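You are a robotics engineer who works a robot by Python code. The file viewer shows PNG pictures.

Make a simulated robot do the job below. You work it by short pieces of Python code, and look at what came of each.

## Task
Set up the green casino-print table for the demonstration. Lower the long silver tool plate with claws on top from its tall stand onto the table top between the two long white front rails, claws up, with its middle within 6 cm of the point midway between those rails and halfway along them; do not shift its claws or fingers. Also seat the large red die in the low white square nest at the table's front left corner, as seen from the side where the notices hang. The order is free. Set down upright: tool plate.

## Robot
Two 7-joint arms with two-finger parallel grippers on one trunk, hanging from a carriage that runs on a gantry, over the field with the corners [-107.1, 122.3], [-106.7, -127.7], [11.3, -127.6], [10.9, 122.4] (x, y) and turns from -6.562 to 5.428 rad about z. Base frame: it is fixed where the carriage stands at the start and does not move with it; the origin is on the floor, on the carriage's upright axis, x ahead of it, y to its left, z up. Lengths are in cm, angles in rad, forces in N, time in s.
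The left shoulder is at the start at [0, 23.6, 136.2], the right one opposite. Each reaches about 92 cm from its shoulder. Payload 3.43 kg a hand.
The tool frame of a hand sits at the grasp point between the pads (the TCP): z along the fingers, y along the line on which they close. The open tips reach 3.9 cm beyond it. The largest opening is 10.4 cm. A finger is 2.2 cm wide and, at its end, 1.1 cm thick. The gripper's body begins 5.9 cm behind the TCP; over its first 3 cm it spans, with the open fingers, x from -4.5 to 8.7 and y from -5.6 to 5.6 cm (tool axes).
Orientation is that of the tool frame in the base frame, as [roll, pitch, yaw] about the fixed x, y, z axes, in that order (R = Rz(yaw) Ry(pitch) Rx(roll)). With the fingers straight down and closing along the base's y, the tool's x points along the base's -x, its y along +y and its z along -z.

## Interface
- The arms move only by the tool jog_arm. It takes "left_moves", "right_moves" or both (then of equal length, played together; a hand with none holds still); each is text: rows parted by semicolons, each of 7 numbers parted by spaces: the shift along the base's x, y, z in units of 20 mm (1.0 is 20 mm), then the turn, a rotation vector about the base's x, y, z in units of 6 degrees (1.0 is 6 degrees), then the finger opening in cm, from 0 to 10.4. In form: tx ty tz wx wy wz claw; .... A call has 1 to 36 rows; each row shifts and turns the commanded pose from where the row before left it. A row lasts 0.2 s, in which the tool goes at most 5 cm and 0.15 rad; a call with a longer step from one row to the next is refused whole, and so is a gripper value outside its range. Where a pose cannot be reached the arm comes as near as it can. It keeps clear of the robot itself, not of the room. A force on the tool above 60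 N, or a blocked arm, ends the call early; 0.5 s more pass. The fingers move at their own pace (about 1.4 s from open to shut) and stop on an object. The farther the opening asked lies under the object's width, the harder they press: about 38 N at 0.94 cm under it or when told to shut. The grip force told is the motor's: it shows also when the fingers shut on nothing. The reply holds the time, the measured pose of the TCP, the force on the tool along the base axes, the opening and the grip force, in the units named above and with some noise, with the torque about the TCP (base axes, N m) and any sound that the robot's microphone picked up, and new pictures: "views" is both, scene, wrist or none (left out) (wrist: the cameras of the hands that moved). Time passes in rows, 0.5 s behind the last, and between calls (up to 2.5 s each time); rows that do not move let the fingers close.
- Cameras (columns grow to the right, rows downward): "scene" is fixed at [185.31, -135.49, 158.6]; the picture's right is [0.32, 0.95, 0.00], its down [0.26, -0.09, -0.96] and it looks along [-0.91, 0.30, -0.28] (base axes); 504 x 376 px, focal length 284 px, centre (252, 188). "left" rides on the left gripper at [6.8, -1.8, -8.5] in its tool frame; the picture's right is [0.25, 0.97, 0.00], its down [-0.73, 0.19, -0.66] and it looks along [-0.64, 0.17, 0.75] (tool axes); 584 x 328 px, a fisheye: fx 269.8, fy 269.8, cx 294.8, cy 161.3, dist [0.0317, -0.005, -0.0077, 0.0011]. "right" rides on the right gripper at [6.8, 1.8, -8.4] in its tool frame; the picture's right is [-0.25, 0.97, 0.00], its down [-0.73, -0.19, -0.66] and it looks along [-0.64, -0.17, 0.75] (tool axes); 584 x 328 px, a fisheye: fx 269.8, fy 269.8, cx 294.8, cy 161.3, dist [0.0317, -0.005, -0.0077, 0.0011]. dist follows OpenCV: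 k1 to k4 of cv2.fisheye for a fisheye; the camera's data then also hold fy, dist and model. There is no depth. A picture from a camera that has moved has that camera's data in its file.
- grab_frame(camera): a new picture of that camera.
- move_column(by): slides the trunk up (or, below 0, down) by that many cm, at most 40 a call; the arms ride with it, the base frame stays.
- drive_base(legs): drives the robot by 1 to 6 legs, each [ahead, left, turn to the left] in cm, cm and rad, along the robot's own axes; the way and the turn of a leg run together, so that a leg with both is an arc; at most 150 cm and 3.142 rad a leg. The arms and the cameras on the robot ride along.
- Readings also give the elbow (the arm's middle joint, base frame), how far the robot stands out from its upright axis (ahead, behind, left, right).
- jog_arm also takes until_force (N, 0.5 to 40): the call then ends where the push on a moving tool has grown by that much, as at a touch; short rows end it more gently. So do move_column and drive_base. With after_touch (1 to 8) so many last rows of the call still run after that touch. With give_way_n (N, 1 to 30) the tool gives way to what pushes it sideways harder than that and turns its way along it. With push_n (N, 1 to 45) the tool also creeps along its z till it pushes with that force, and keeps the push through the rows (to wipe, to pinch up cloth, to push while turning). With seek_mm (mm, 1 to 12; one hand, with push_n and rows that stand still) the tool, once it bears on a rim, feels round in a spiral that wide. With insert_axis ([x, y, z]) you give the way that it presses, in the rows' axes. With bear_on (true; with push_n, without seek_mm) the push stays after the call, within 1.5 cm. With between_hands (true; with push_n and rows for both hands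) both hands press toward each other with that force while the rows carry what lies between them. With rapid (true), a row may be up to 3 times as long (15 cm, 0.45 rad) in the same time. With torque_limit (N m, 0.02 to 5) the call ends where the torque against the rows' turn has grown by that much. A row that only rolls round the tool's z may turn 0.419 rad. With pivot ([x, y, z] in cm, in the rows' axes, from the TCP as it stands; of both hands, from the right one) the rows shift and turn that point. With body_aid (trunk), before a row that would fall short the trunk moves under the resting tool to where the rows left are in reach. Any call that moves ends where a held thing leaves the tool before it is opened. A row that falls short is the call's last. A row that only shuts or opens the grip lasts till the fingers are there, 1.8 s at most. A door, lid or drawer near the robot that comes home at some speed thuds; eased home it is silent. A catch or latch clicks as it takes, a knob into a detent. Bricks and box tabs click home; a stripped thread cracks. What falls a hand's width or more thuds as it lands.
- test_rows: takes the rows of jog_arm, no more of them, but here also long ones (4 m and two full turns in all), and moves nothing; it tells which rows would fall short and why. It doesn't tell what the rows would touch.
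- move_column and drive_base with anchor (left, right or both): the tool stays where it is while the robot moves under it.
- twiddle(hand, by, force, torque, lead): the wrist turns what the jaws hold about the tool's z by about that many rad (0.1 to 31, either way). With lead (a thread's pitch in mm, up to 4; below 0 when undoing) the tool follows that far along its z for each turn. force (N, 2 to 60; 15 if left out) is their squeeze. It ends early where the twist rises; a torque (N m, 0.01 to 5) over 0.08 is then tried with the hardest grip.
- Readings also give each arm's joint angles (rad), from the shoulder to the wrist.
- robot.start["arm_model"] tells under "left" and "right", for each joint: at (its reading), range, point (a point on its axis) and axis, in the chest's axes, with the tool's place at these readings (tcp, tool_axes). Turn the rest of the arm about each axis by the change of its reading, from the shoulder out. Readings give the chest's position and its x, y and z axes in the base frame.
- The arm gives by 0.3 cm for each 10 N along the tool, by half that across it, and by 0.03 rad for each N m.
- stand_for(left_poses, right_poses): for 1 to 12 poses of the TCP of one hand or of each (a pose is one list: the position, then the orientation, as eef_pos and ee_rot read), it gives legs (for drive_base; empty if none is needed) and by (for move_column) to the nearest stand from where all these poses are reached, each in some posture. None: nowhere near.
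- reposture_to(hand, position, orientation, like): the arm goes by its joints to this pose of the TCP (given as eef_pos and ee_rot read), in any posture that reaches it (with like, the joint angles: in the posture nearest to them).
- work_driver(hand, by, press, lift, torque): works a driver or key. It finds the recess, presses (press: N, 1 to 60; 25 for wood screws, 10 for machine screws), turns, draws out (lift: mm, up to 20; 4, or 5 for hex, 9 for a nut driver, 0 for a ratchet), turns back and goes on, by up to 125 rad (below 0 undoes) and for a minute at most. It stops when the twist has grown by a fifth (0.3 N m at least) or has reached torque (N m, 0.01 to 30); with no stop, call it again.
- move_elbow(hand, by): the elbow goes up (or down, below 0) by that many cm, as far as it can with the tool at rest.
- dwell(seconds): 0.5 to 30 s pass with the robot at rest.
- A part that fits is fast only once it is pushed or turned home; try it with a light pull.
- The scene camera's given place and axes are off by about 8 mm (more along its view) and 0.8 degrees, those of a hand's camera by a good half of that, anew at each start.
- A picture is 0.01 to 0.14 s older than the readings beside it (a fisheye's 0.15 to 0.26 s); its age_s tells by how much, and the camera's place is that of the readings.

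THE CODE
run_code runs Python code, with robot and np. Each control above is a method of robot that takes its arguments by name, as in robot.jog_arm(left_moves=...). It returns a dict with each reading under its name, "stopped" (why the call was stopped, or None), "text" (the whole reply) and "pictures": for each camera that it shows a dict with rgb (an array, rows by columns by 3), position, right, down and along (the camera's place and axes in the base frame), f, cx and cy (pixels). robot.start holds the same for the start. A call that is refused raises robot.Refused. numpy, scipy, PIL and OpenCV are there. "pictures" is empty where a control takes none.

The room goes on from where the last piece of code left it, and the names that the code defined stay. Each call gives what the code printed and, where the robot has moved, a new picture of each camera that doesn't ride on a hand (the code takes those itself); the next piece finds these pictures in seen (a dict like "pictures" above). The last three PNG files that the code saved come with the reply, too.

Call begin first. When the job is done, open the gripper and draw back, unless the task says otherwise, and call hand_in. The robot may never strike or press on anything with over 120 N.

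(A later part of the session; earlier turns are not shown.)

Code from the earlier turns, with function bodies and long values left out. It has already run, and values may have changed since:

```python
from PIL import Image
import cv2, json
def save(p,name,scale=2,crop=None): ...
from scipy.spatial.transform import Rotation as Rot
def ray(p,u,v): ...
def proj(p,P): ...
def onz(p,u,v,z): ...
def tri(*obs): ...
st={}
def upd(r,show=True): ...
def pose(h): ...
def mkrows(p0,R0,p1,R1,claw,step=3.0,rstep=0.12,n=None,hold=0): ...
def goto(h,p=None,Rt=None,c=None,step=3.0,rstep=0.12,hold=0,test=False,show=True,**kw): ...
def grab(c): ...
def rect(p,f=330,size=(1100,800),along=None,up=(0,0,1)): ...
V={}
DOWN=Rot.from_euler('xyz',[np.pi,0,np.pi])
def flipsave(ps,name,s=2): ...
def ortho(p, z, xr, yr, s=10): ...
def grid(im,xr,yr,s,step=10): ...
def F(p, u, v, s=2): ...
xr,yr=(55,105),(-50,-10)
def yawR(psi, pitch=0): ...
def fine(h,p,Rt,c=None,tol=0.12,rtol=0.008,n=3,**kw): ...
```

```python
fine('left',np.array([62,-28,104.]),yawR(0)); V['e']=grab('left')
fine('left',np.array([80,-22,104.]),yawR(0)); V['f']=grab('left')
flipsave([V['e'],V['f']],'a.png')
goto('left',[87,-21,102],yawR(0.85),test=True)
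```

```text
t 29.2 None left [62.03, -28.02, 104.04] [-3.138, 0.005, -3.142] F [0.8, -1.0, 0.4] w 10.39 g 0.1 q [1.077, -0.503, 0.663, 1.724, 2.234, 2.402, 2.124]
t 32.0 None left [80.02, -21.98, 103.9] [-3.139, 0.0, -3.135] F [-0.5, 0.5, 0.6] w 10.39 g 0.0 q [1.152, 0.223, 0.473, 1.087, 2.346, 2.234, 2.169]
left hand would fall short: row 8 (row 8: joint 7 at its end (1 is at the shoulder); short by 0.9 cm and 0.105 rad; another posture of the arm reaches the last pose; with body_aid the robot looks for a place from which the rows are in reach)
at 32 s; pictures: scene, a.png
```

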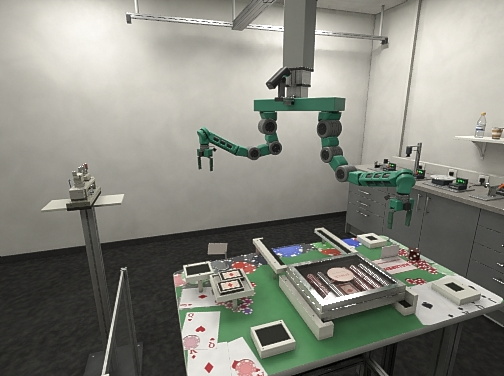

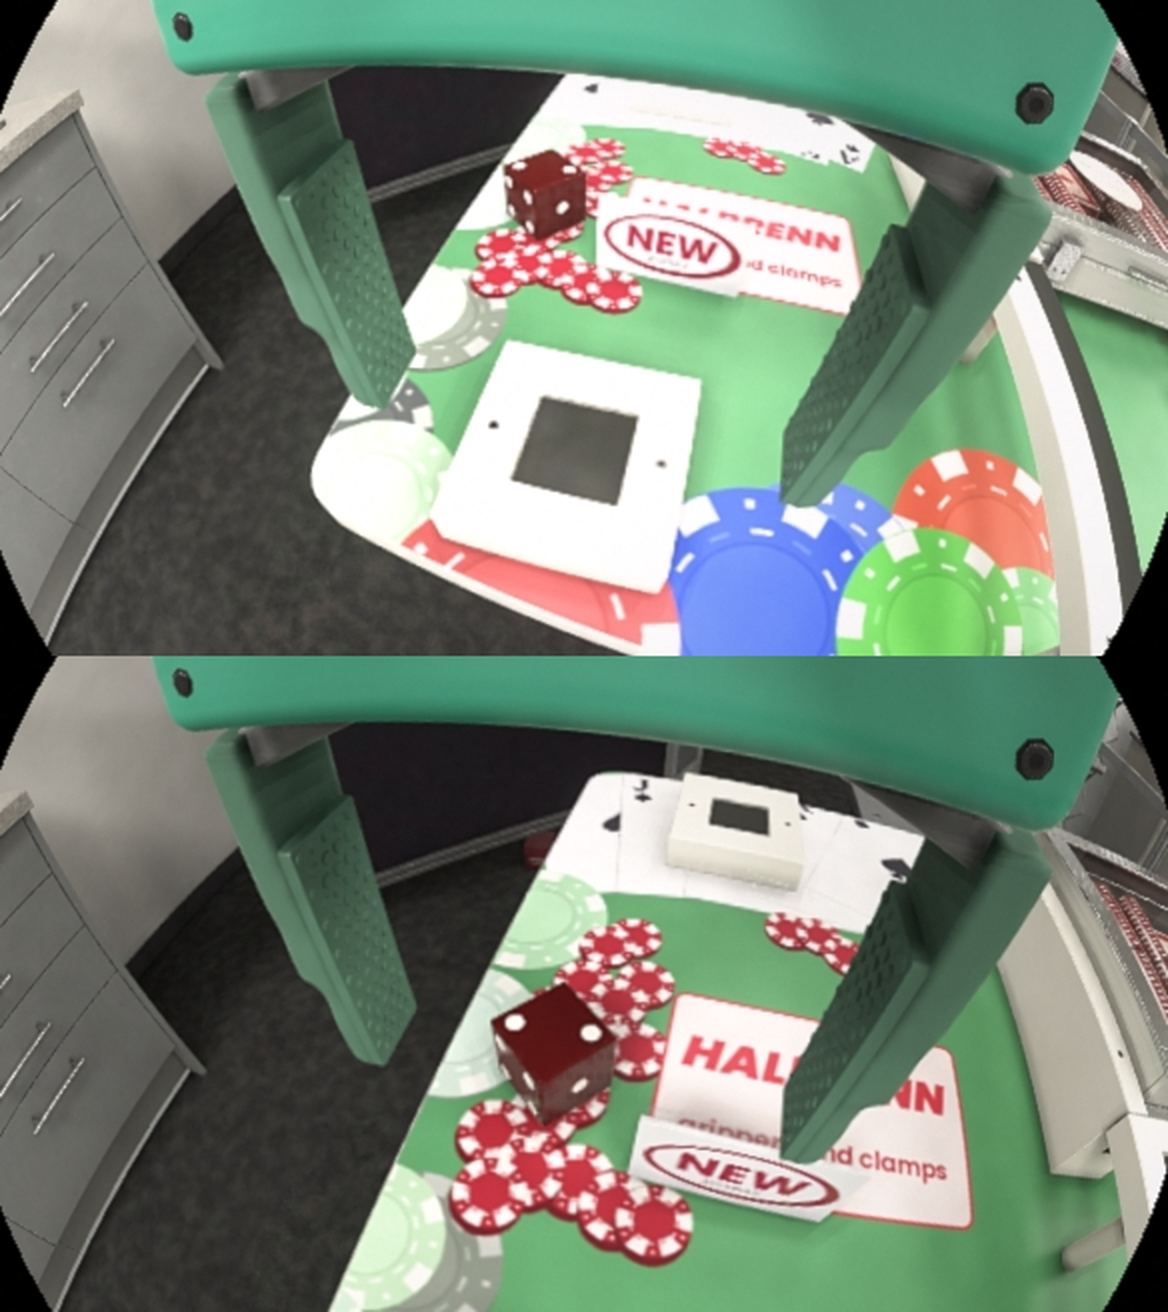

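```python
pl=tri(F(V['f'],515,1022-656),F(V['e'],521,168),F(V['b'],484,323),F(V['a'],623,390)); pr=tri(F(V['f'],591,1032-656),F(V['e'],568,170),F(V['b'],515,322),F(V['a'],660,390))
print(pl,pr)
print('nest dots',tri(F(V['e'],494,425),F(V['a'],639,592),F(V['b'],461,513)),tri(F(V['e'],661,464),F(V['a'],730,610),F(V['b'],554,539)))
zt=(pl[0][2]+pr[0][2])/2
xr,yr=(80,96),(-28,-12)
A=np.hstack([grid(ortho(V[k],zt,xr,yr,30),xr,yr,30,2) for k in 'fa'])
xr,yr=(60,76),(-34,-18)
B=np.hstack([grid(ortho(V[k],89,xr,yr,30),xr,yr,30,2) for k in 'ea'])
Image.fromarray(np.vstack([A,B])).save('a.png')
```

```text
(array([ 88.86, -16.28,  90.26]), array([0.05, 0.3 , 0.37, 0.56])) (array([ 89.3 , -20.07,  90.62]), array([0.29, 0.06, 0.26, 0.29]))
nest dots (array([ 67.81, -22.1 ,  89.18]), array([0.08, 0.14, 0.2 ])) (array([ 67.9 , -30.65,  88.87]), array([0.04, 0.14, 0.17]))
at 32 s; pictures: a.png
```

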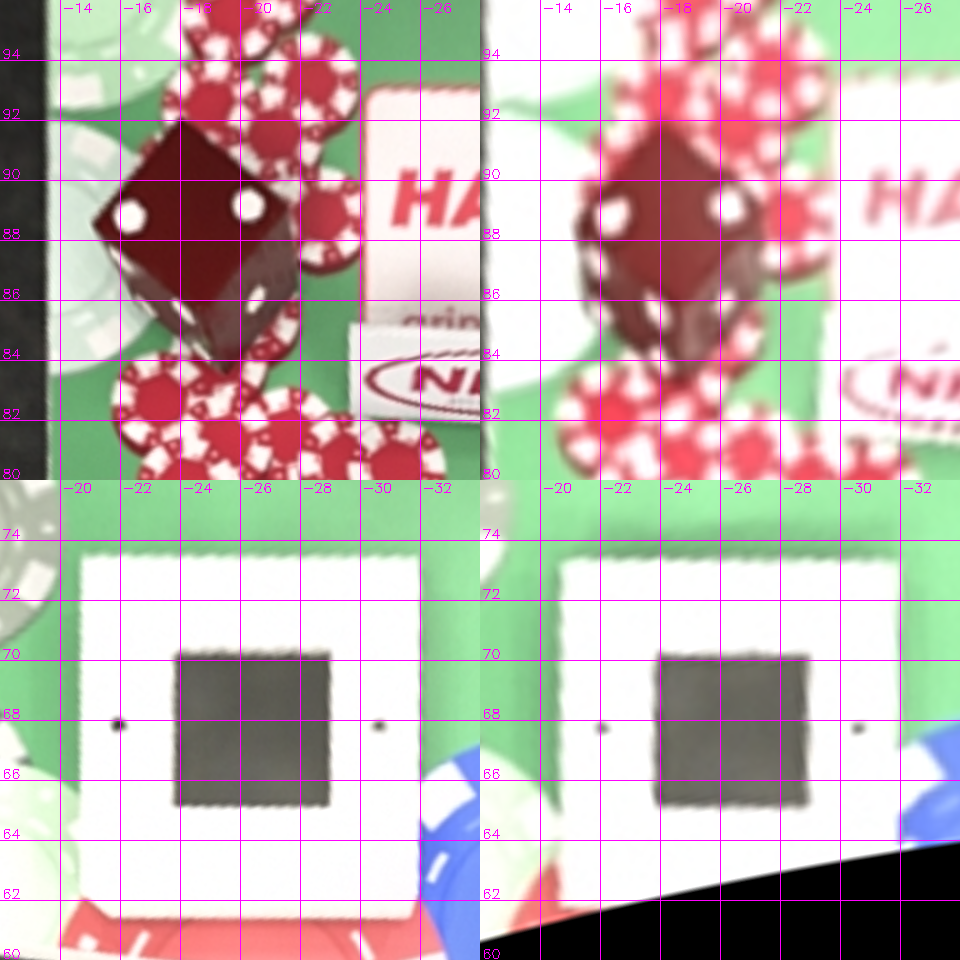

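```python
def drive_to(x,y,th,**kw):
    x0,y0,t0=st['robot x, y, heading']
    dx,dy=x-x0,y-y0
    a=dx*np.cos(t0)+dy*np.sin(t0); l=-dx*np.sin(t0)+dy*np.cos(t0)
    legs=[]
    if np.hypot(a,l)>0.3: legs.append([float(a),float(l),0])
    if abs(th-t0)>0.01: legs.append([0,0,float(th-t0)])
    return upd(robot.drive_base(legs=legs,**kw))
fine('left',np.array([78,-22,108.]),yawR(0),n=0)
drive_to(10,-50,-1.28,anchor='left')
upd(robot.move_column(by=-8,anchor='left'))
print(st['left_joint angles'],st['left_elbow'])
psi=np.radians(50.4)
goto('left',[88.95,-18.3,102],yawR(psi),test=True)
goto('left',[88.95,-18.3,91],yawR(psi),test=True)
```

```text
t 32.9 None left [78.28, -21.69, 108.05] [-3.138, 0.002, 3.139] F [-0.1, 0.6, -0.8] w 10.39 g 0.1 q [1.162, 0.133, 0.595, 1.162, 2.222, 2.419, 2.025]
t 37.3 stopped: None
  left [78.08, -21.54, 108.16] [-3.138, -0.002, 3.139] F [0.6, -0.6, -0.4] T [0.0, 0.01, 0.02] w 10.39 g 0.1
  right [-28.12, -100.56, 121.35] [-3.141, 0.004, 1.863] F [0.4, -0.8, 0.2] T [0.0, -0.04, -0.03] w 10.42 g 0.1
  base [9.97, -49.72, -1.278] trunk [-48.3, 15.7]
t 40.3 stopped: None
  left [78.01, -21.62, 108.2] [-3.138, -0.003, 3.139] F [0.2, 0.5, -0.3] T [0.0, -0.05, 0.0] w 10.39 g 0.0
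  right [-28.19, -100.64, 114.68] [-3.141, 0.0, 1.866] F [0.1, 0.2, -0.8] T [-0.01, -0.01, 0.01] w 10.42 g 0.1
  base [9.97, -49.72, -1.278] trunk [-43.1, 20.9]
  extra {'right hand out of reach, approached as far as the arm can': 'row 1'}
[1.723, 0.044, 0.745, 1.223, 1.986, 2.707, 1.539] [45.96, -36.9, 117.09]
every row is in reach
left hand would fall short: row 8 (row 8: joint 7 at its end (1 is at the shoulder); short by 0.7 cm and 0.035 rad; another posture of the arm reaches the last pose; with body_aid the robot looks for a place from which the rows are in reach)
at 40 s; pictures: scene
```

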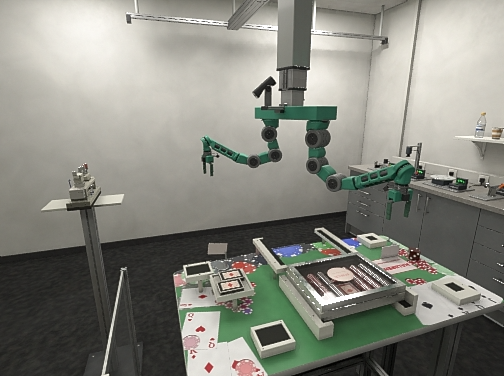

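```python
upd(robot.move_column(by=-7,anchor='left'))
print(st['left_joint angles'],st['left_elbow'],st['chest position'])
goto('left',[88.95,-18.3,91],yawR(psi),test=True)
fine('left',np.array([88.95,-18.3,101]),yawR(psi)); V['g']=grab('left')
goto('left',[88.95,-18.3,91],yawR(psi),test=True)
print(st['left_elbow'])
xr,yr=(80,96),(-28,-12)
A=grid(ortho(V['g'],90.5,xr,yr,30),xr,yr,30,2)
Image.fromarray(A).save('b.png'); flipsave([V['g']],'a.png')
```

```text
t 42.6 stopped: None
  left [78.12, -21.49, 108.36] [-3.138, -0.003, 3.139] F [0.2, 0.9, 0.1] T [0.03, 0.02, -0.01] w 10.39 g 0.1
  right [-28.19, -100.53, 110.61] [-3.141, 0.0, 1.866] F [-0.7, 0.0, 0.5] T [0.0, 0.0, 0.04] w 10.42 g 0.1
  base [9.97, -49.72, -1.278] trunk [-40.7, 23.3]
  extra {'right hand out of reach, approached as far as the arm can': 'row 1'}
[1.723, 0.037, 0.831, 1.185, 1.866, 2.84, 1.417] [46.55, -36.89, 115.66] [9.98, -50.27, 139.32]
every row is in reach
t 47.3 None left [88.89, -18.35, 100.96] [-3.141, -0.005, -2.27] F [0.4, 0.1, -0.2] w 10.39 g 0.2 q [1.695, 0.627, 0.213, 0.937, 2.347, 2.232, 2.8]
every row is in reach
[54.7, -33.53, 118.35]
at 47 s; pictures: scene, b.png, a.png
```

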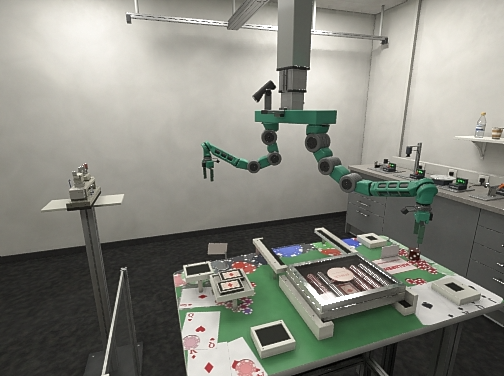

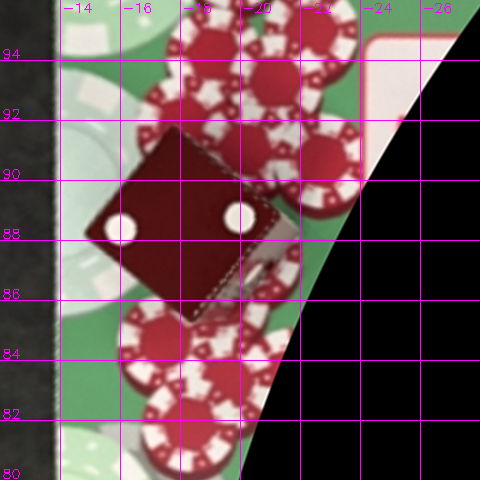

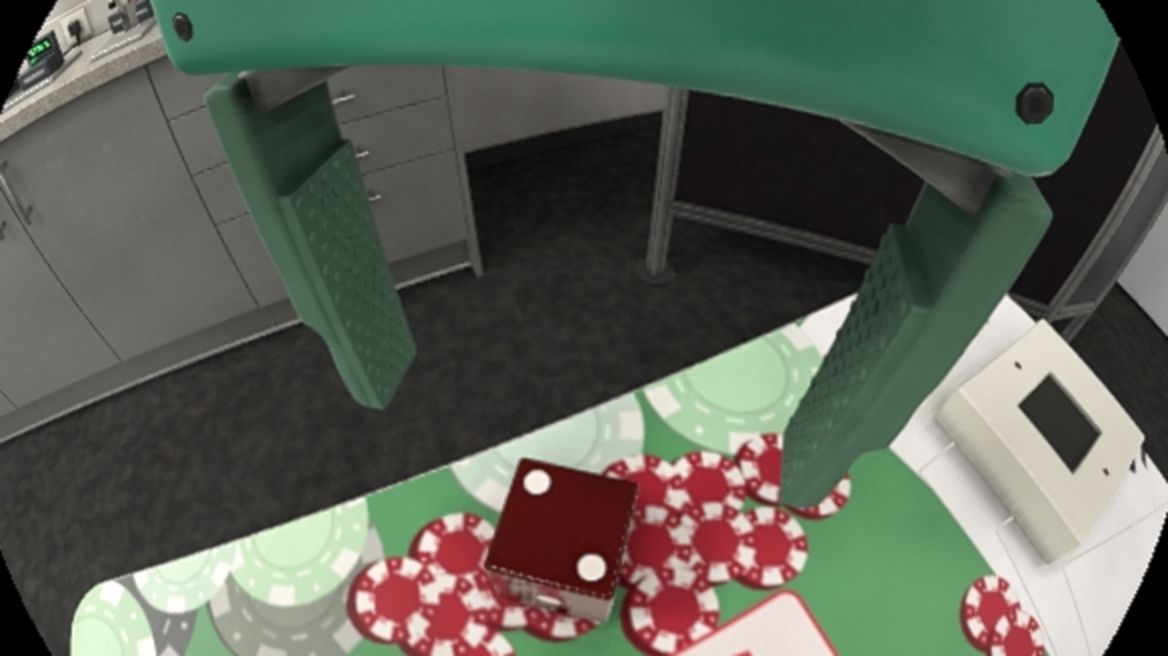

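```python
fine('left',np.array([89,-15,103]),yawR(-1.2),n=0); V['h']=grab('left')
fine('left',np.array([70,-22,103]),yawR(-1.6),n=0); V['i']=grab('left')
fine('left',np.array([71,-25,100]),yawR(-2.9),n=0); V['j']=grab('left')
flipsave([V['h'],V['i']],'a.png');flipsave([V['j']],'b.png')
```

```text
t 51.4 None left [89.32, -14.89, 102.98] [-3.14, 0.003, 1.949] F [-0.4, -0.4, 0.4] w 10.39 g 0.1 q [1.742, 0.663, 0.36, 0.726, 2.379, 2.18, 0.719]
t 53.6 None left [69.93, -22.34, 102.81] [3.133, -0.005, 1.536] F [0.3, -0.7, 0.6] w 10.39 g 0.1 q [1.787, -0.342, 0.925, 1.396, 2.084, 2.592, -0.033]
t 56.2 None left [71.21, -24.88, 100.2] [-3.139, -0.001, 0.243] F [0.4, 0.0, -0.4] w 10.39 g 0.0 q [1.723, -0.428, 1.037, 1.269, 2.227, 2.402, -1.115]
at 56 s; pictures: scene, a.png, b.png
```

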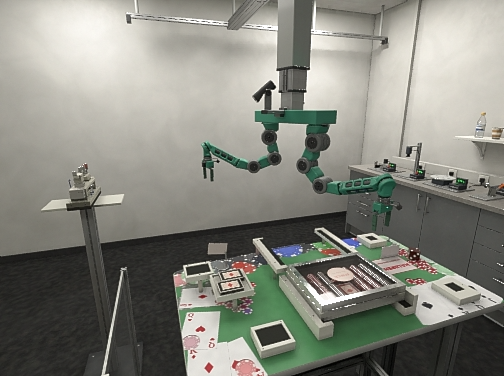

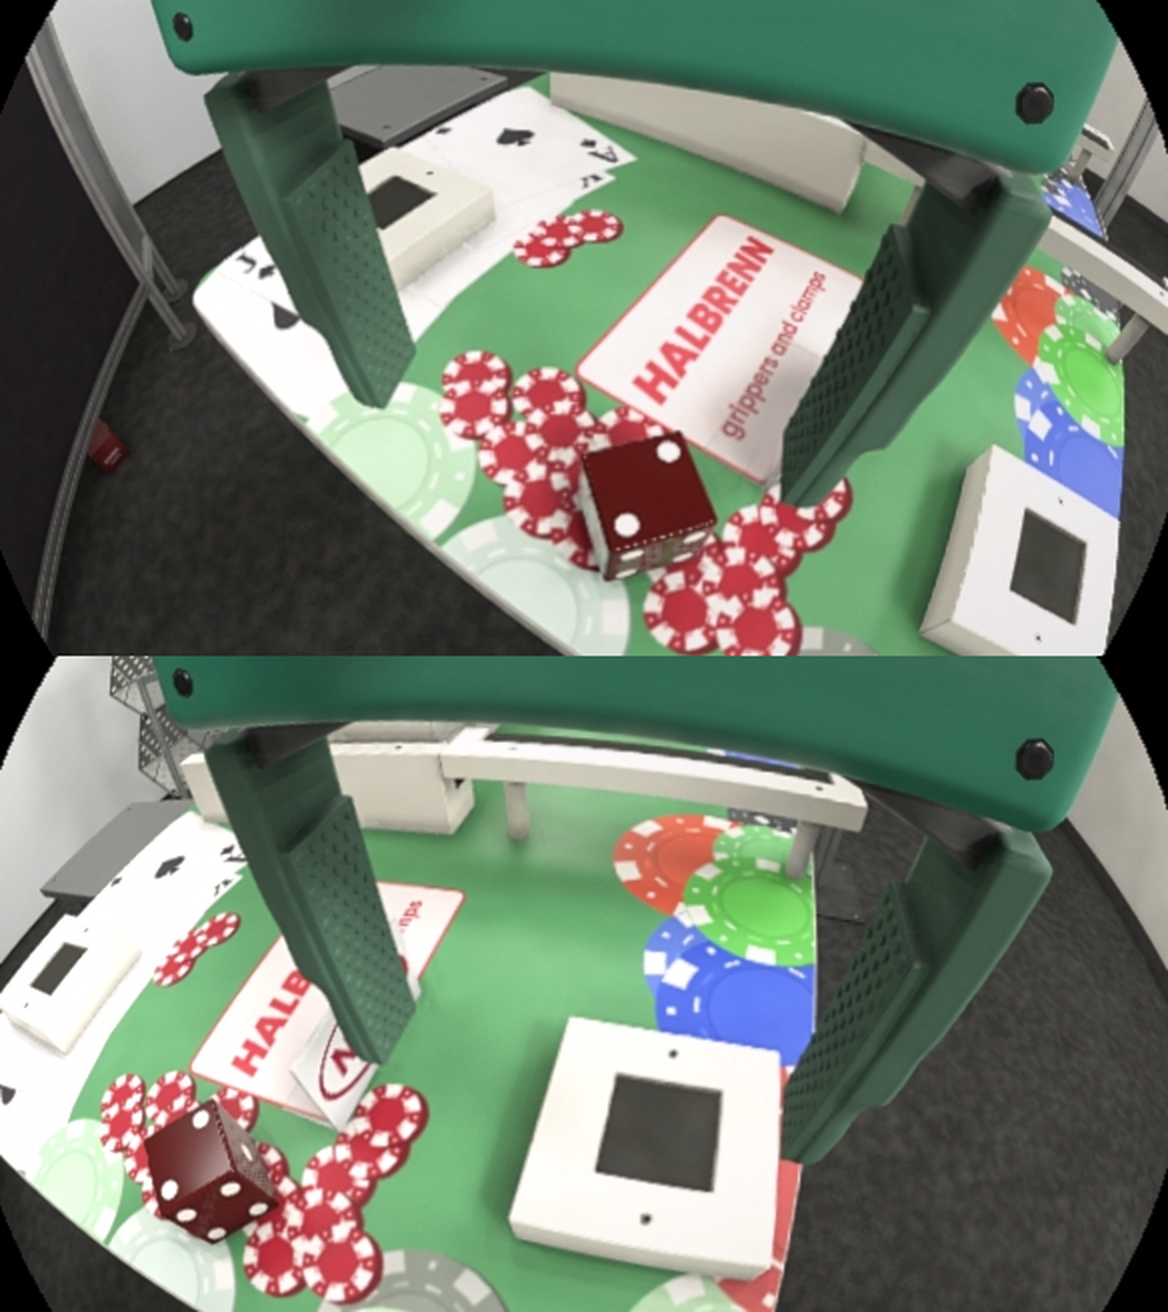

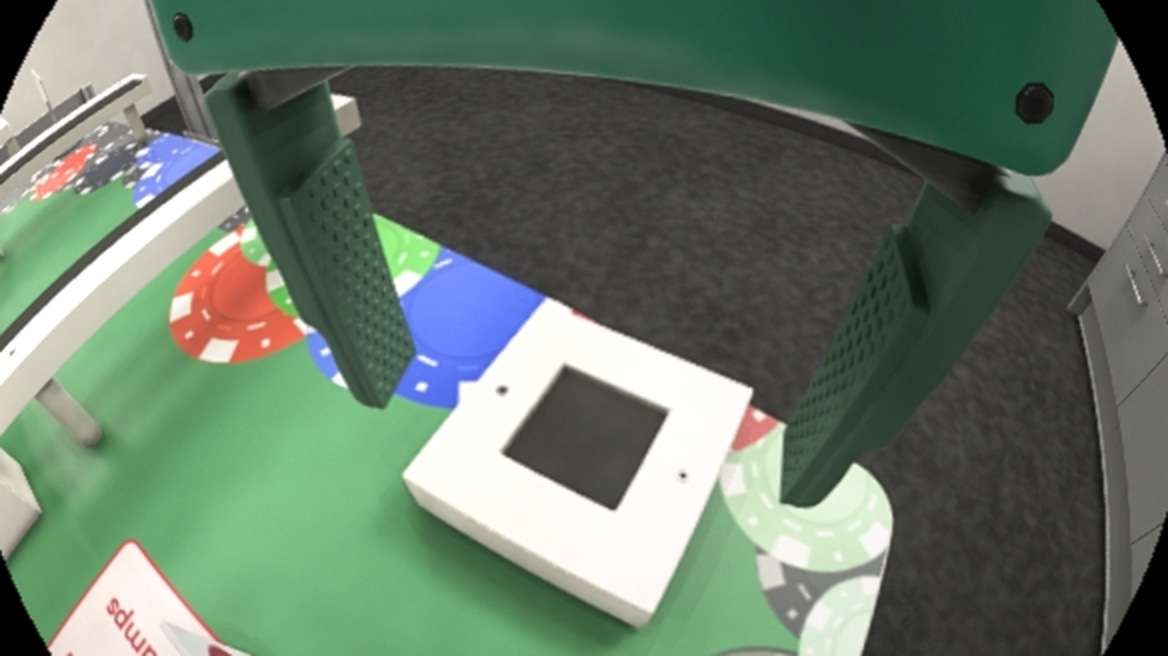

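```python
from scipy.optimize import least_squares
obs={
 'pl':[('f',515,1022-656),('e',521,168),('b',484,323),('a',623,390),('g',537,482),('h',627,524),('i',169,1189-656)],
 'pr':[('f',591,1032-656),('e',568,170),('b',515,322),('a',660,390),('g',591,567),('h',669,451),('i',201,1119-656)],
 'nl':[('e',494,425),('a',639,592),('b',461,513),('h',1038,637),('i',646,1219-656),('j',683,475)],
 'nr':[('e',661,464),('a',730,610),('b',554,539),('h',1060,501),('i',673,1054-656),('j',502,390)],
 'fl':[('f',691,805-656),('g',1018,365)],
 'fr':[('f',787,824-656),('g',1106,471),('h',430,173)],
 'r1':[('c',545,1207-656),('d',384,506),('i',820,788-656)],
 'r2':[('c',614,981-656),('d',484,304),('a',952,481),('j',12,353)],
 'c1':[('e',542,396),('i',598,1172-656),('j',614,509)],
 'c2':[('e',638,415),('i',616,1076-656),('j',503,453)],
 'c3':[('e',617,505),('i',721,1091-656),('j',567,366)],
 'c4':[('e',512,479),('i',714,1191-656),('j',668,410)],
}
def corr(p,e):
    M=np.stack([p['right'],p['down'],p['along']],1)
    q=dict(p);q['position']=np.array(p['position'])+M@e[:3]
    M2=M@Rot.from_rotvec(e[3:6]).as_matrix()
    q['right'],q['down'],q['along']=M2.T
    return q
names=list(obs)
X0=np.array([tri(*[F(V[k],u,v) for k,u,v in obs[n]])[0] for n in names])
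def res(x):
    e=x[:6];X=x[6:].reshape(-1,3);out=[]
    for n,P in zip(names,X):
        for k,u,v in obs[n]:
            _,uu,vv=F(V[k],u,v); out+=list(proj(corr(V[k],e),P)[0]-[uu,vv])
    return np.array(out+list(e[:3]/0.4)+list(e[3:]/0.008))
x0=np.r_[np.zeros(6),X0.ravel()]
s=least_squares(res,x0,loss='soft_l1')
print(np.sqrt(np.mean(res(x0)**2)),np.sqrt(np.mean(s.fun**2)))
EL=s.x[:6];print(EL[:3],np.degrees(EL[3:]))
for n,P in zip(names,s.x[6:].reshape(-1,3)):print(n,P)
print(s.fun)
```

```text
1.468736332921319 0.8371287406900294
[ 0.15 -0.28 -0.07] [ 0.13  0.   -0.25]
pl [ 88.07 -16.48  90.77]
pr [ 88.44 -20.31  90.88]
nl [ 67.29 -22.17  89.28]
nr [ 67.33 -30.67  89.22]
fl [117.47 -22.46  88.  ]
fr [116.08 -31.23  88.94]
r1 [ 59.16 -52.12  94.26]
r2 [ 82.25 -52.14  94.19]
c1 [ 69.8  -23.94  88.92]
c2 [ 69.88 -28.98  88.99]
c3 [ 64.71 -28.98  89.12]
c4 [ 64.69 -23.93  89.13]
[-0.31 -0.17 -0.08  0.64  1.64  1.01 -3.14  1.48 -0.22 -0.36 -0.15 -0.47 -0.17 -0.67 -0.01  0.09 -1.51  0.27  0.08 -1.3  -2.45 -0.61  0.09  0.18 -0.05 -0.47
  0.87 -0.12 -0.9   0.21 -0.25  0.18  0.85 -0.96  0.75 -0.46  0.78  0.08 -0.34  1.84 -1.13  0.32 -0.48  0.02  0.77 -0.99  0.64 -0.71  1.35  0.09 -0.67  0.92
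  0.09  0.06 -0.03 -0.07 -0.4   0.76  0.26 -0.13  0.03 -0.31  0.16 -0.1   0.58 -1.21  1.87  0.47 -0.12  0.95  0.5  -0.91 -1.46  0.36 -0.38 -0.23 -1.09 -0.38
  2.26 -0.22 -0.65  0.7  -0.38 -0.34  1.3   0.1  -0.59  0.34 -0.04 -0.1   0.87 -0.91  0.26  1.28 -0.33 -0.37  2.07 -0.27 -0.35  1.02  0.39 -0.71 -0.18  0.29
  0.   -0.56]
at 56 s; pictures: none, as the robot has not moved
```

```python
def gl(): return corr(grab('left'),EL)
psi=np.radians(50.4-180)
fine('left',np.array([72,-24,104]),yawR(-2.6),n=0)
fine('left',np.array([88.3,-18.4,104]),yawR(psi),n=0)
fine('left',np.array([88.3,-18.4,97.5]),yawR(psi),c=8.5); V['k']=gl()
xr,yr=(80,96),(-28,-12)
A=grid(ortho(V['k'],90.8,xr,yr,40),xr,yr,40,2)
Image.fromarray(A).save('b.png'); flipsave([V['k']],'a.png')
```

```text
t 57.4 None left [71.61, -23.87, 104.05] [3.14, 0.005, 0.548] F [-0.4, -0.1, -0.7] w 10.39 g 0.1 q [1.738, -0.384, 1.103, 1.236, 2.105, 2.569, -0.955]
t 59.2 None left [88.42, -18.35, 103.72] [-3.139, -0.005, 0.872] F [0.5, -0.5, 0.2] w 10.39 g 0.1 q [1.696, 0.487, 0.565, 0.74, 2.334, 2.244, -0.354]
t 62.1 None left [88.2, -18.44, 97.47] [-3.138, -0.002, 0.877] F [-0.4, 0.5, -0.8] w 8.46 g 0.0 q [1.696, 0.503, 0.44, 0.73, 2.445, 2.059, -0.239]
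at 62 s; pictures: scene, b.png, a.png
```

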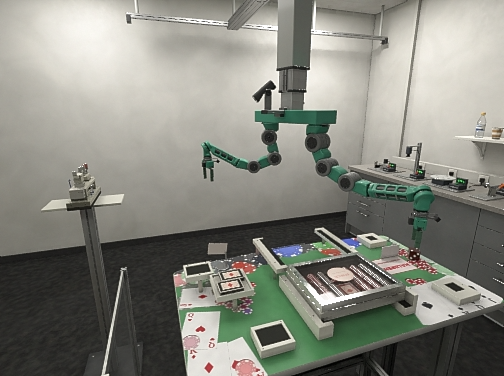

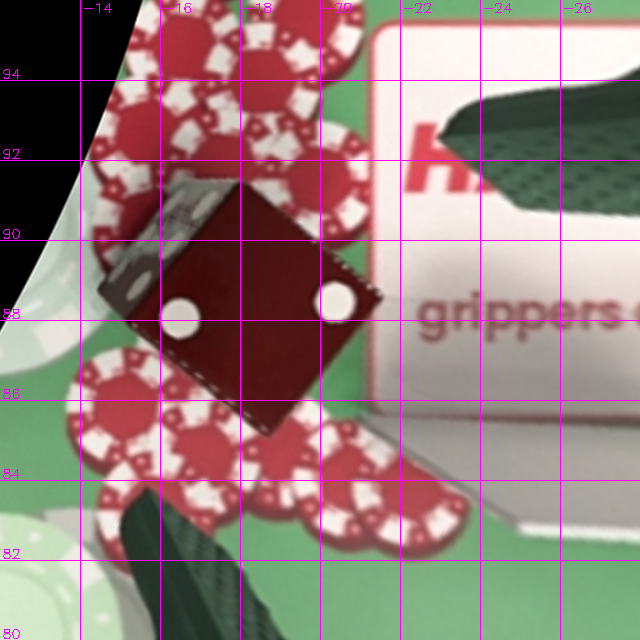

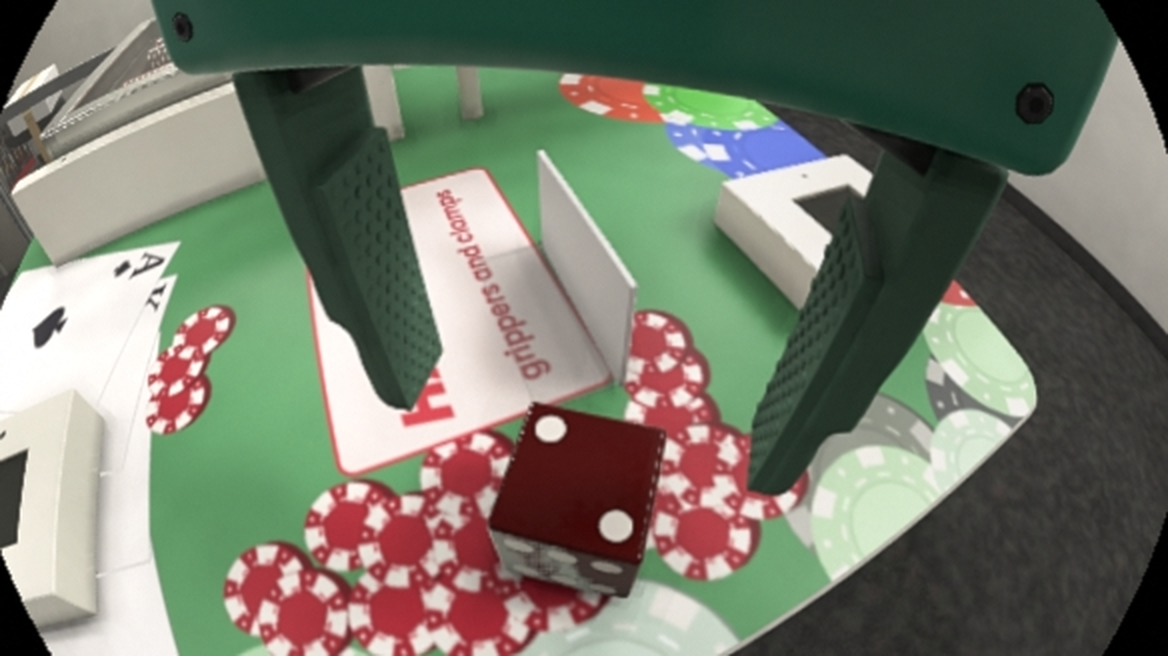

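```python
r=goto('left',[88.27,-18.42,91.6],yawR(psi),c=8.0,step=1.0,hold=2,until_force=6)
fine('left',np.array([88.27,-18.42,91.6]),yawR(psi))
V['l']=gl()
r=goto('left',c=3.9,hold=6)
V['m']=gl()
flipsave([V['l'],V['m']],'a.png')
```

```text
t 64.5 stopped: stopped in row 5 (left hand): the force on the tool changed by as much as was asked; the commanded pose now lies on the row's line, as far along as the tool got
  left [88.5, -18.56, 94.23] [-3.136, 0.004, 0.886] F [-0.5, -0.8, 1.4] T [-0.04, 0.01, -0.02] w 7.96 g 0.1
  right [-28.19, -100.53, 110.61] [-3.141, 0.0, 1.866] F [0.2, -0.5, 0.0] T [0.01, 0.02, -0.03] w 10.42 g 0.0
  base [9.97, -49.72, -1.278] trunk [-40.9, 23.1]
  extra {"left joints allow a turn about the tool's z of": [2.793, -3.142], 'stopped in row 5 (left hand)': "the force on the tool changed by as much as was asked; the commanded pose now lies on the row's line, as far along as the tool got"}
t 65.9 stopped in row 2 (left hand): the force on the tool passed its limit at 66 N (the readings are from after the stop); the commanded pose is now the measured one left [88.77, -18.24, 93.87] [-3.092, -0.006, 0.894] F [-0.9, -1.3, 5.6] w 8.03 g 0.0 q [1.679, 0.595, 0.326, 0.648, 2.468, 1.934, -0.136]
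t 68.3 stopped: None
  left [88.84, -18.16, 93.79] [-3.119, -0.009, 0.892] F [0.8, -0.6, 0.1] T [0.02, 0.03, 0.02] w 3.92 g 0.0
  right [-28.14, -100.59, 110.7] [-3.141, 0.0, 1.866] F [0.0, 0.4, 0.6] T [0.01, -0.04, 0.0] w 10.42 g 0.1
  base [9.97, -49.72, -1.278] trunk [-40.9, 23.1]
  extra {'left_mean force': [-0.35, -0.36, 1.46], 'right_mean force': [0.12, -0.03, -0.05], "left joints allow a turn about the tool's z of": [2.967, -3.142], 'stops so far': '1, the hardest at 66 N'}
at 68 s; hardest force stop 66 N; pictures: scene, a.png
```

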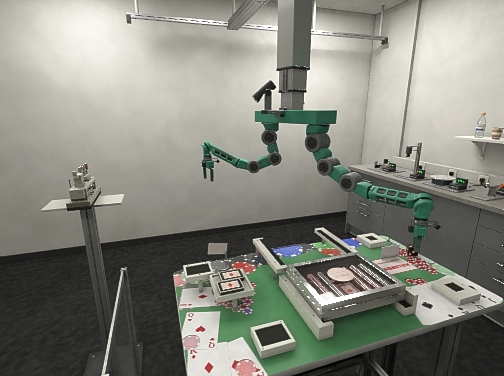

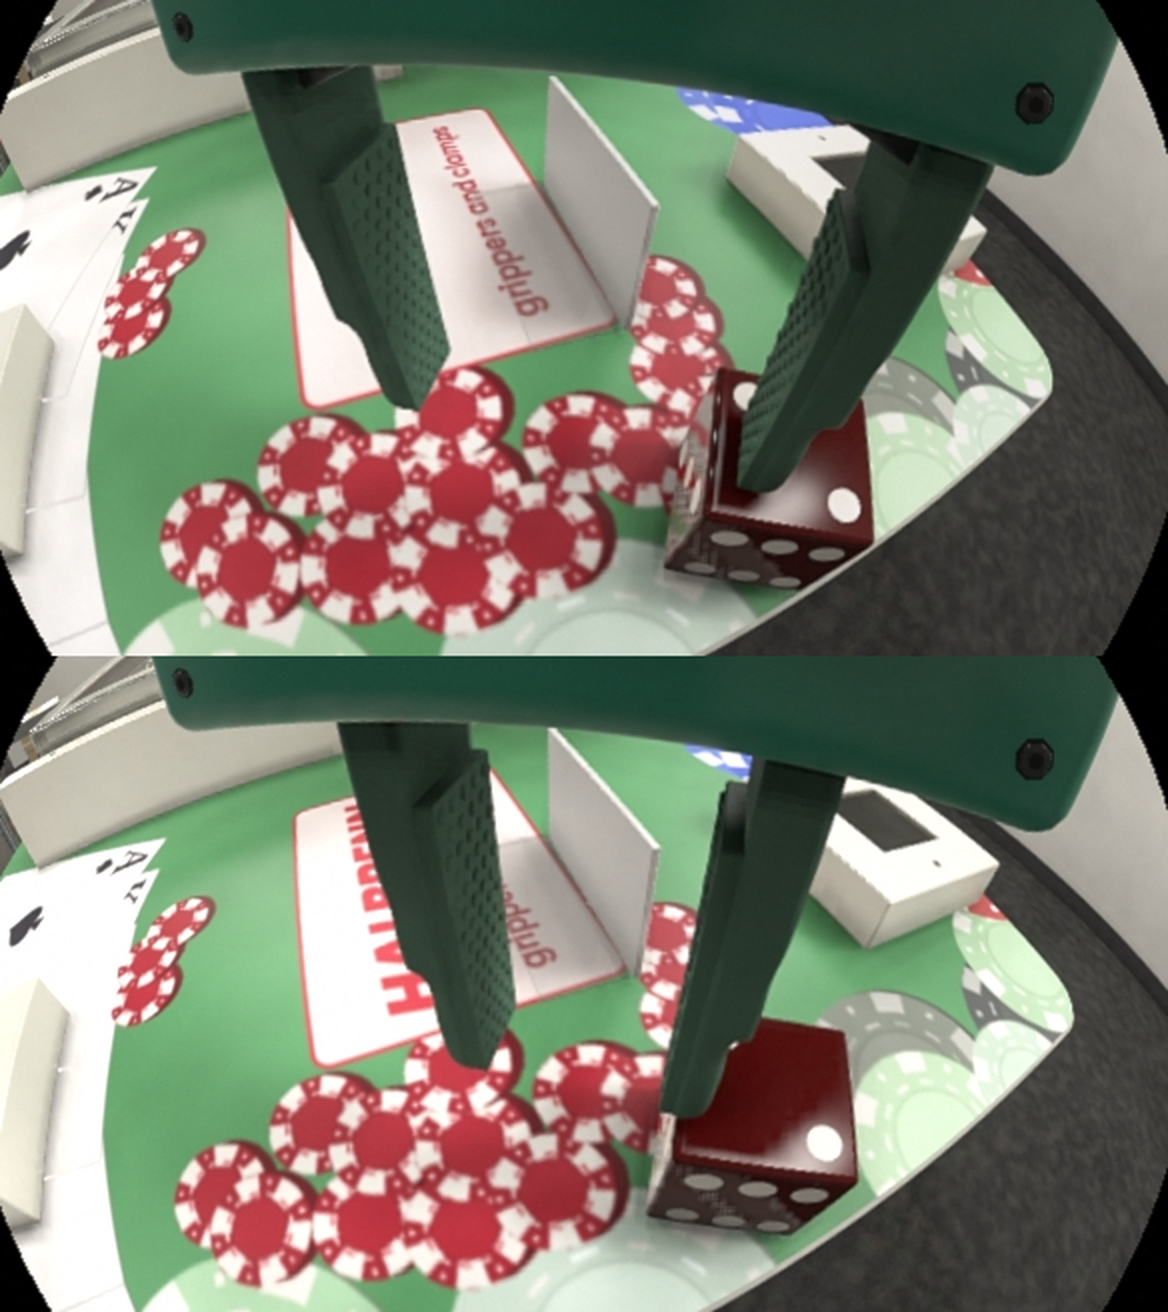

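```python
p0,R0=pose('left')
r=goto('left',p0+[0,0,6],R0,step=1.0,hold=1)
assert not r['stopped']
fine('left',np.array([86.5,-16,100]),yawR(psi),c=9.0,n=0); V['n']=gl()
upd(robot.dwell(seconds=2),False); V['o']=gl()
xr,yr=(76,96),(-26,-6)
A=np.hstack([grid(ortho(V[k],90.8,xr,yr,30),xr,yr,30,2) for k in 'no'])
Image.fromarray(A).save('b.png'); flipsave([V['o']],'a.png')
```

```text
t 69.9 stopped: None
  left [88.75, -18.17, 99.67] [-3.119, -0.009, 0.892] F [0.7, -0.2, 0.5] T [0.0, 0.01, -0.01] w 3.92 g 0.1
  right [-28.13, -100.59, 110.69] [-3.141, 0.0, 1.866] F [0.3, -0.4, 0.0] T [0.02, 0.01, -0.01] w 10.42 g 0.1
  base [9.97, -49.72, -1.278] trunk [-40.9, 23.1]
  extra {"left joints allow a turn about the tool's z of": [2.793, -3.316], 'stops so far': '1, the hardest at 66 N'}
t 71.2 None left [86.39, -15.87, 99.96] [-3.142, 0.001, 0.878] F [0.3, -1.1, 0.3] w 9.01 g 0.0 q [1.747, 0.459, 0.511, 0.768, 2.391, 2.159, -0.347]
at 73 s; pictures: scene, b.png, a.png
```

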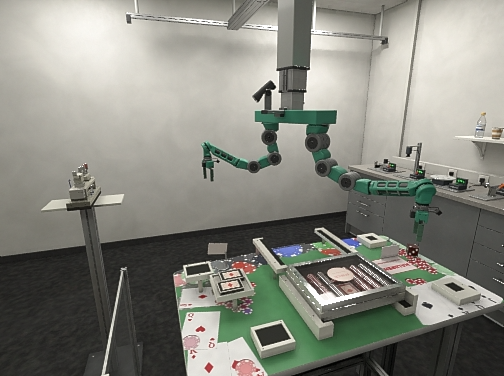

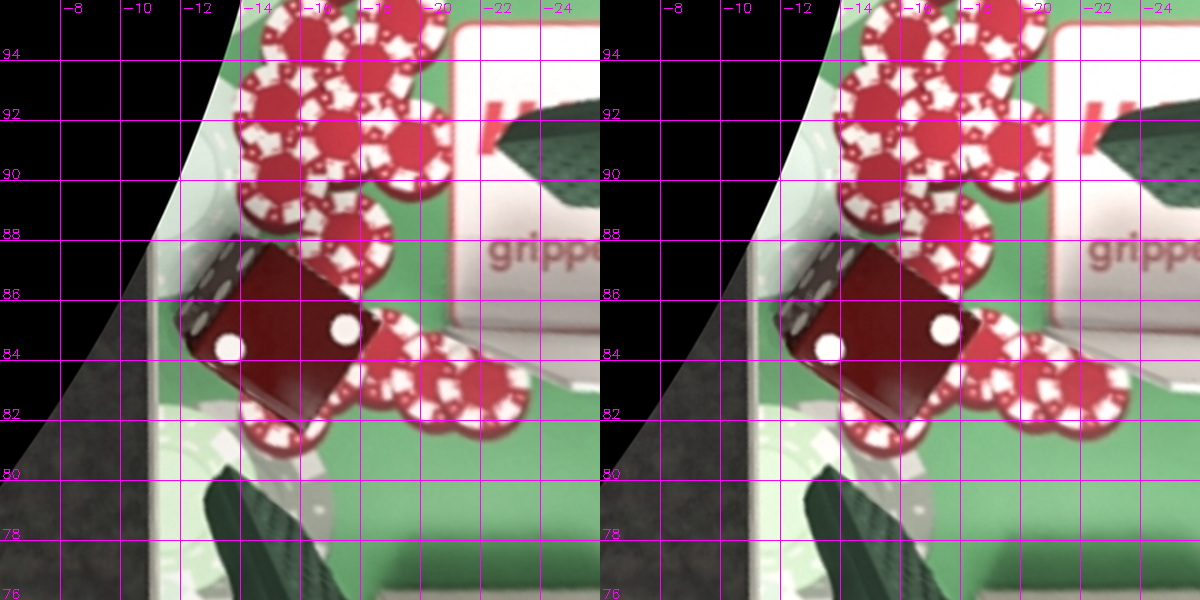

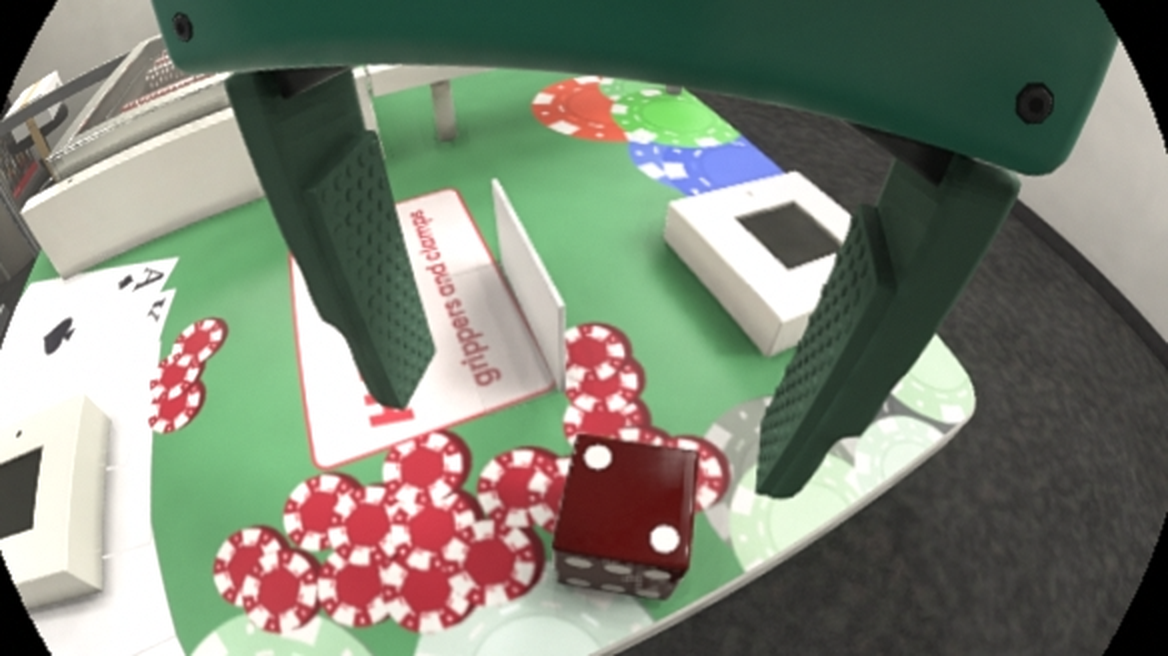

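```python
class Halt(Exception): pass
def must(r):
    if r['stopped']: raise Halt(r['stopped'])
    return r
def pips(p,c,z=90.8):
    xr=(c[0]-3,c[0]+3);yr=(c[1]-3,c[1]+3);s=30
    im=ortho(p,z,xr,yr,s); g=im[...,1]
    m=(g>0.6*g.max()).astype(np.uint8)
    n,lab,stt,cen=cv2.connectedComponentsWithStats(m)
    out=[]
    for i in range(1,n):
        x,y,w,h,a=stt[i]
        if 450<a<1000 and abs(w-h)<6 and a>0.68*w*h: out.append([xr[1]-cen[i][1]/s,yr[1]-cen[i][0]/s])
    return np.array(out)
print(pips(V['o'],(84.7,-15.6)))
psi=np.radians(54.6-180)
must(fine('left',np.array([84.7,-15.58,96.5]),yawR(psi),c=9.0))
V['p']=gl(); P=pips(V['p'],(84.7,-15.6)); print(P)
if len(P)==2 and np.linalg.norm(P.mean(0)-[84.7,-15.58])<0.5:
    must(goto('left',[*P.mean(0),91.6],yawR(psi),step=1.0,hold=2,until_force=5))
V['q']=gl(); print(pips(V['q'],(84.7,-15.6)))
flipsave([V['p'],V['q']],'a.png')
```

```text
[[ 85.03 -17.51]
 [ 84.38 -13.65]]
t 75.1 None left [84.65, -15.62, 96.47] [3.14, 0.001, 0.955] F [-0.6, -0.2, 0.0] w 9.01 g 0.1 q [1.766, 0.4, 0.478, 0.812, 2.435, 2.087, -0.243]
[[ 85.01 -17.5 ]
 [ 84.39 -13.66]]
t 77.6 stopped: None
  left [84.75, -15.45, 91.65] [3.14, 0.001, 0.955] F [-0.4, 0.0, 0.1] T [-0.01, 0.0, 0.02] w 9.01 g 0.1
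  right [-28.14, -100.59, 110.69] [-3.141, 0.0, 1.866] F [-0.1, 0.1, 0.4] T [0.04, -0.01, 0.04] w 10.42 g 0.1
  base [9.97, -49.72, -1.278] trunk [-40.9, 23.1]
  extra {'left_mean force': [-0.4, 0.2, 0.14], 'right_mean force': [-0.3, -0.11, 0.3], "left joints allow a turn about the tool's z of": [2.967, -3.142], 'stops so far': '1, the hardest at 66 N'}
[[ 85.06 -17.51]
 [ 84.41 -13.63]]
at 78 s; pictures: scene, a.png
```

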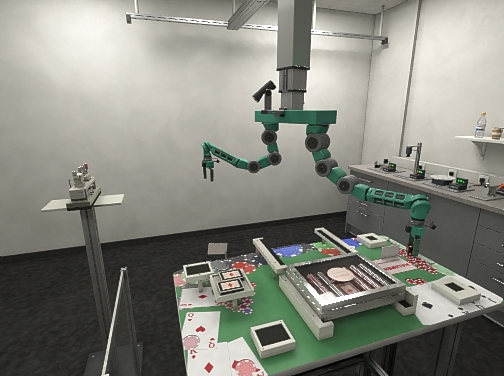

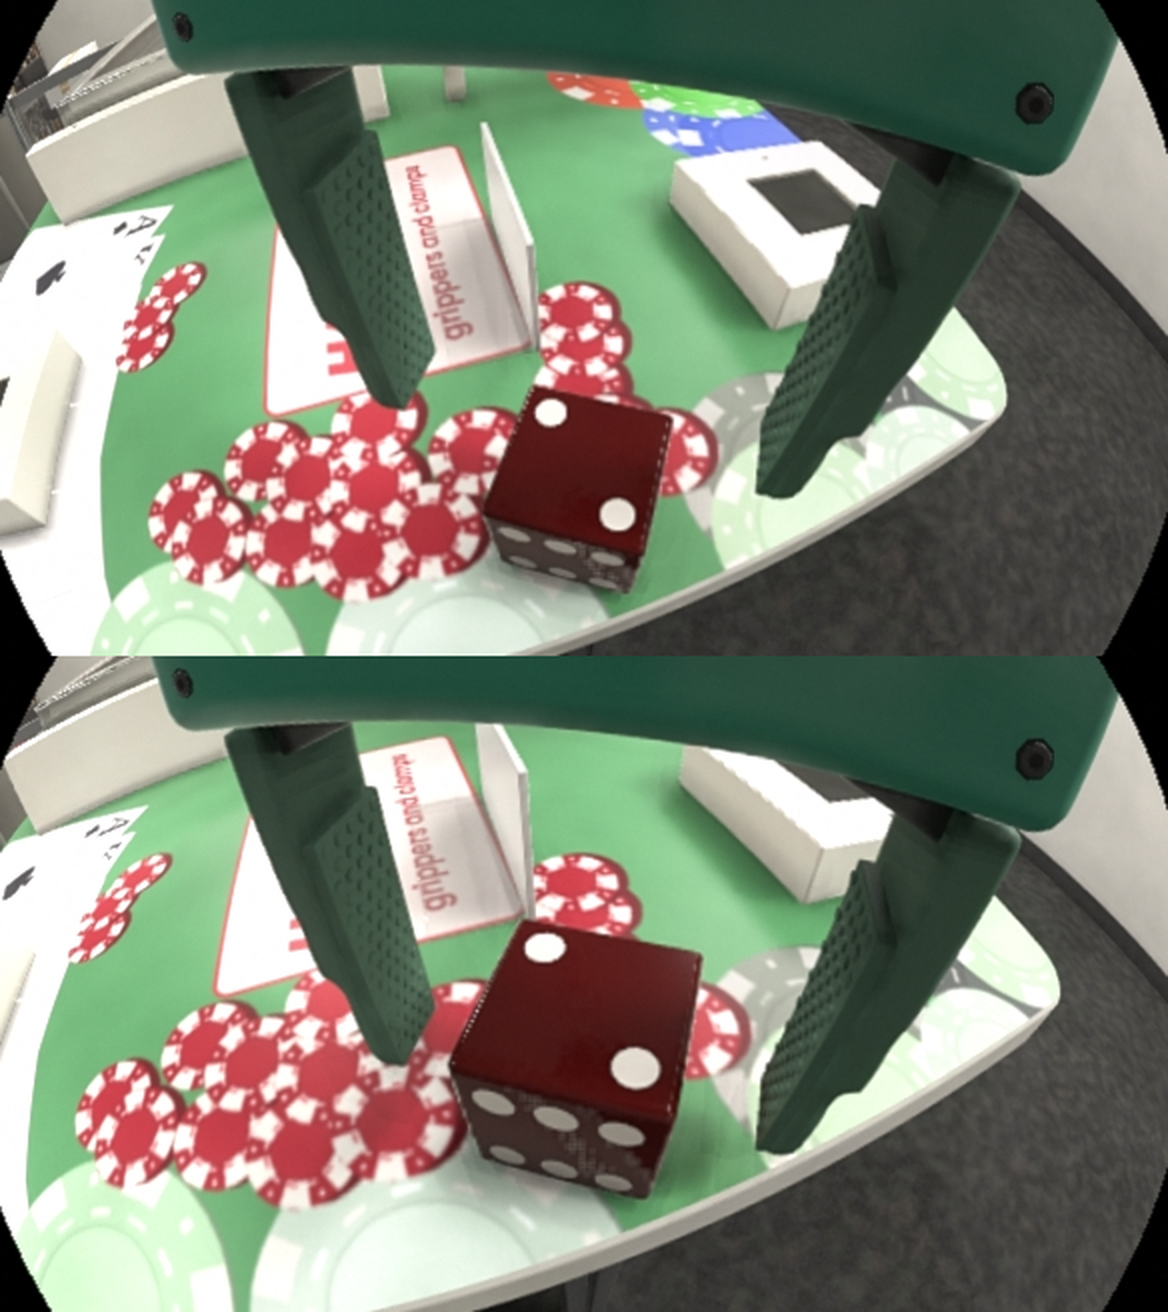

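```python
must(goto('left',c=3.8,hold=6))
V['r']=gl(); print(pips(V['r'],(84.7,-15.6)))
pg,Rg=pose('left')
assert 4.2<st['left_gripper_width']<4.9
must(goto('left',pg+[0,0,9],Rg,step=1.5,hold=2))
V['s']=gl(); p1,_=pose('left'); print(pips(V['s'],p1[:2],90.8+p1[2]-pg[2])-p1[:2])
flipsave([V['r'],V['s']],'a.png')
```

```text
t 80.4 stopped: None
  left [84.78, -15.58, 91.44] [-3.137, -0.001, 0.957] F [0.6, 0.6, -1.1] T [0.01, 0.01, -0.03] w 4.72 g 31.7
  right [-28.15, -100.59, 110.69] [-3.141, 0.0, 1.866] F [0.5, 0.5, -0.1] T [0.01, -0.01, -0.03] w 10.42 g 0.1
  base [9.97, -49.72, -1.278] trunk [-40.9, 23.1]
  extra {'left_mean force': [0.03, 0.12, -0.09], 'right_mean force': [0.0, 0.13, -0.2], "left joints allow a turn about the tool's z of": [2.967, -3.142], 'stops so far': '1, the hardest at 66 N'}
[[ 85.1  -17.78]
 [ 84.44 -13.85]]
t 82.2 stopped: None
  left [84.59, -15.38, 100.66] [-3.136, -0.001, 0.956] F [0.4, -0.3, -0.2] T [0.0, 0.0, 0.02] w 4.72 g 30.8
  right [-28.16, -100.59, 110.7] [-3.141, 0.0, 1.866] F [-0.1, 0.1, -1.0] T [0.02, -0.02, 0.01] w 10.42 g 0.0
  base [9.97, -49.72, -1.278] trunk [-40.9, 23.1]
  extra {'left_mean force': [-0.51, -0.4, -0.59], 'right_mean force': [0.1, -0.31, 0.11], "left joints allow a turn about the tool's z of": [2.793, -3.316], 'stops so far': '1, the hardest at 66 N'}
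[[ 0.24 -2.44]
 [-0.41  1.47]]
at 82 s; pictures: scene, a.png
```

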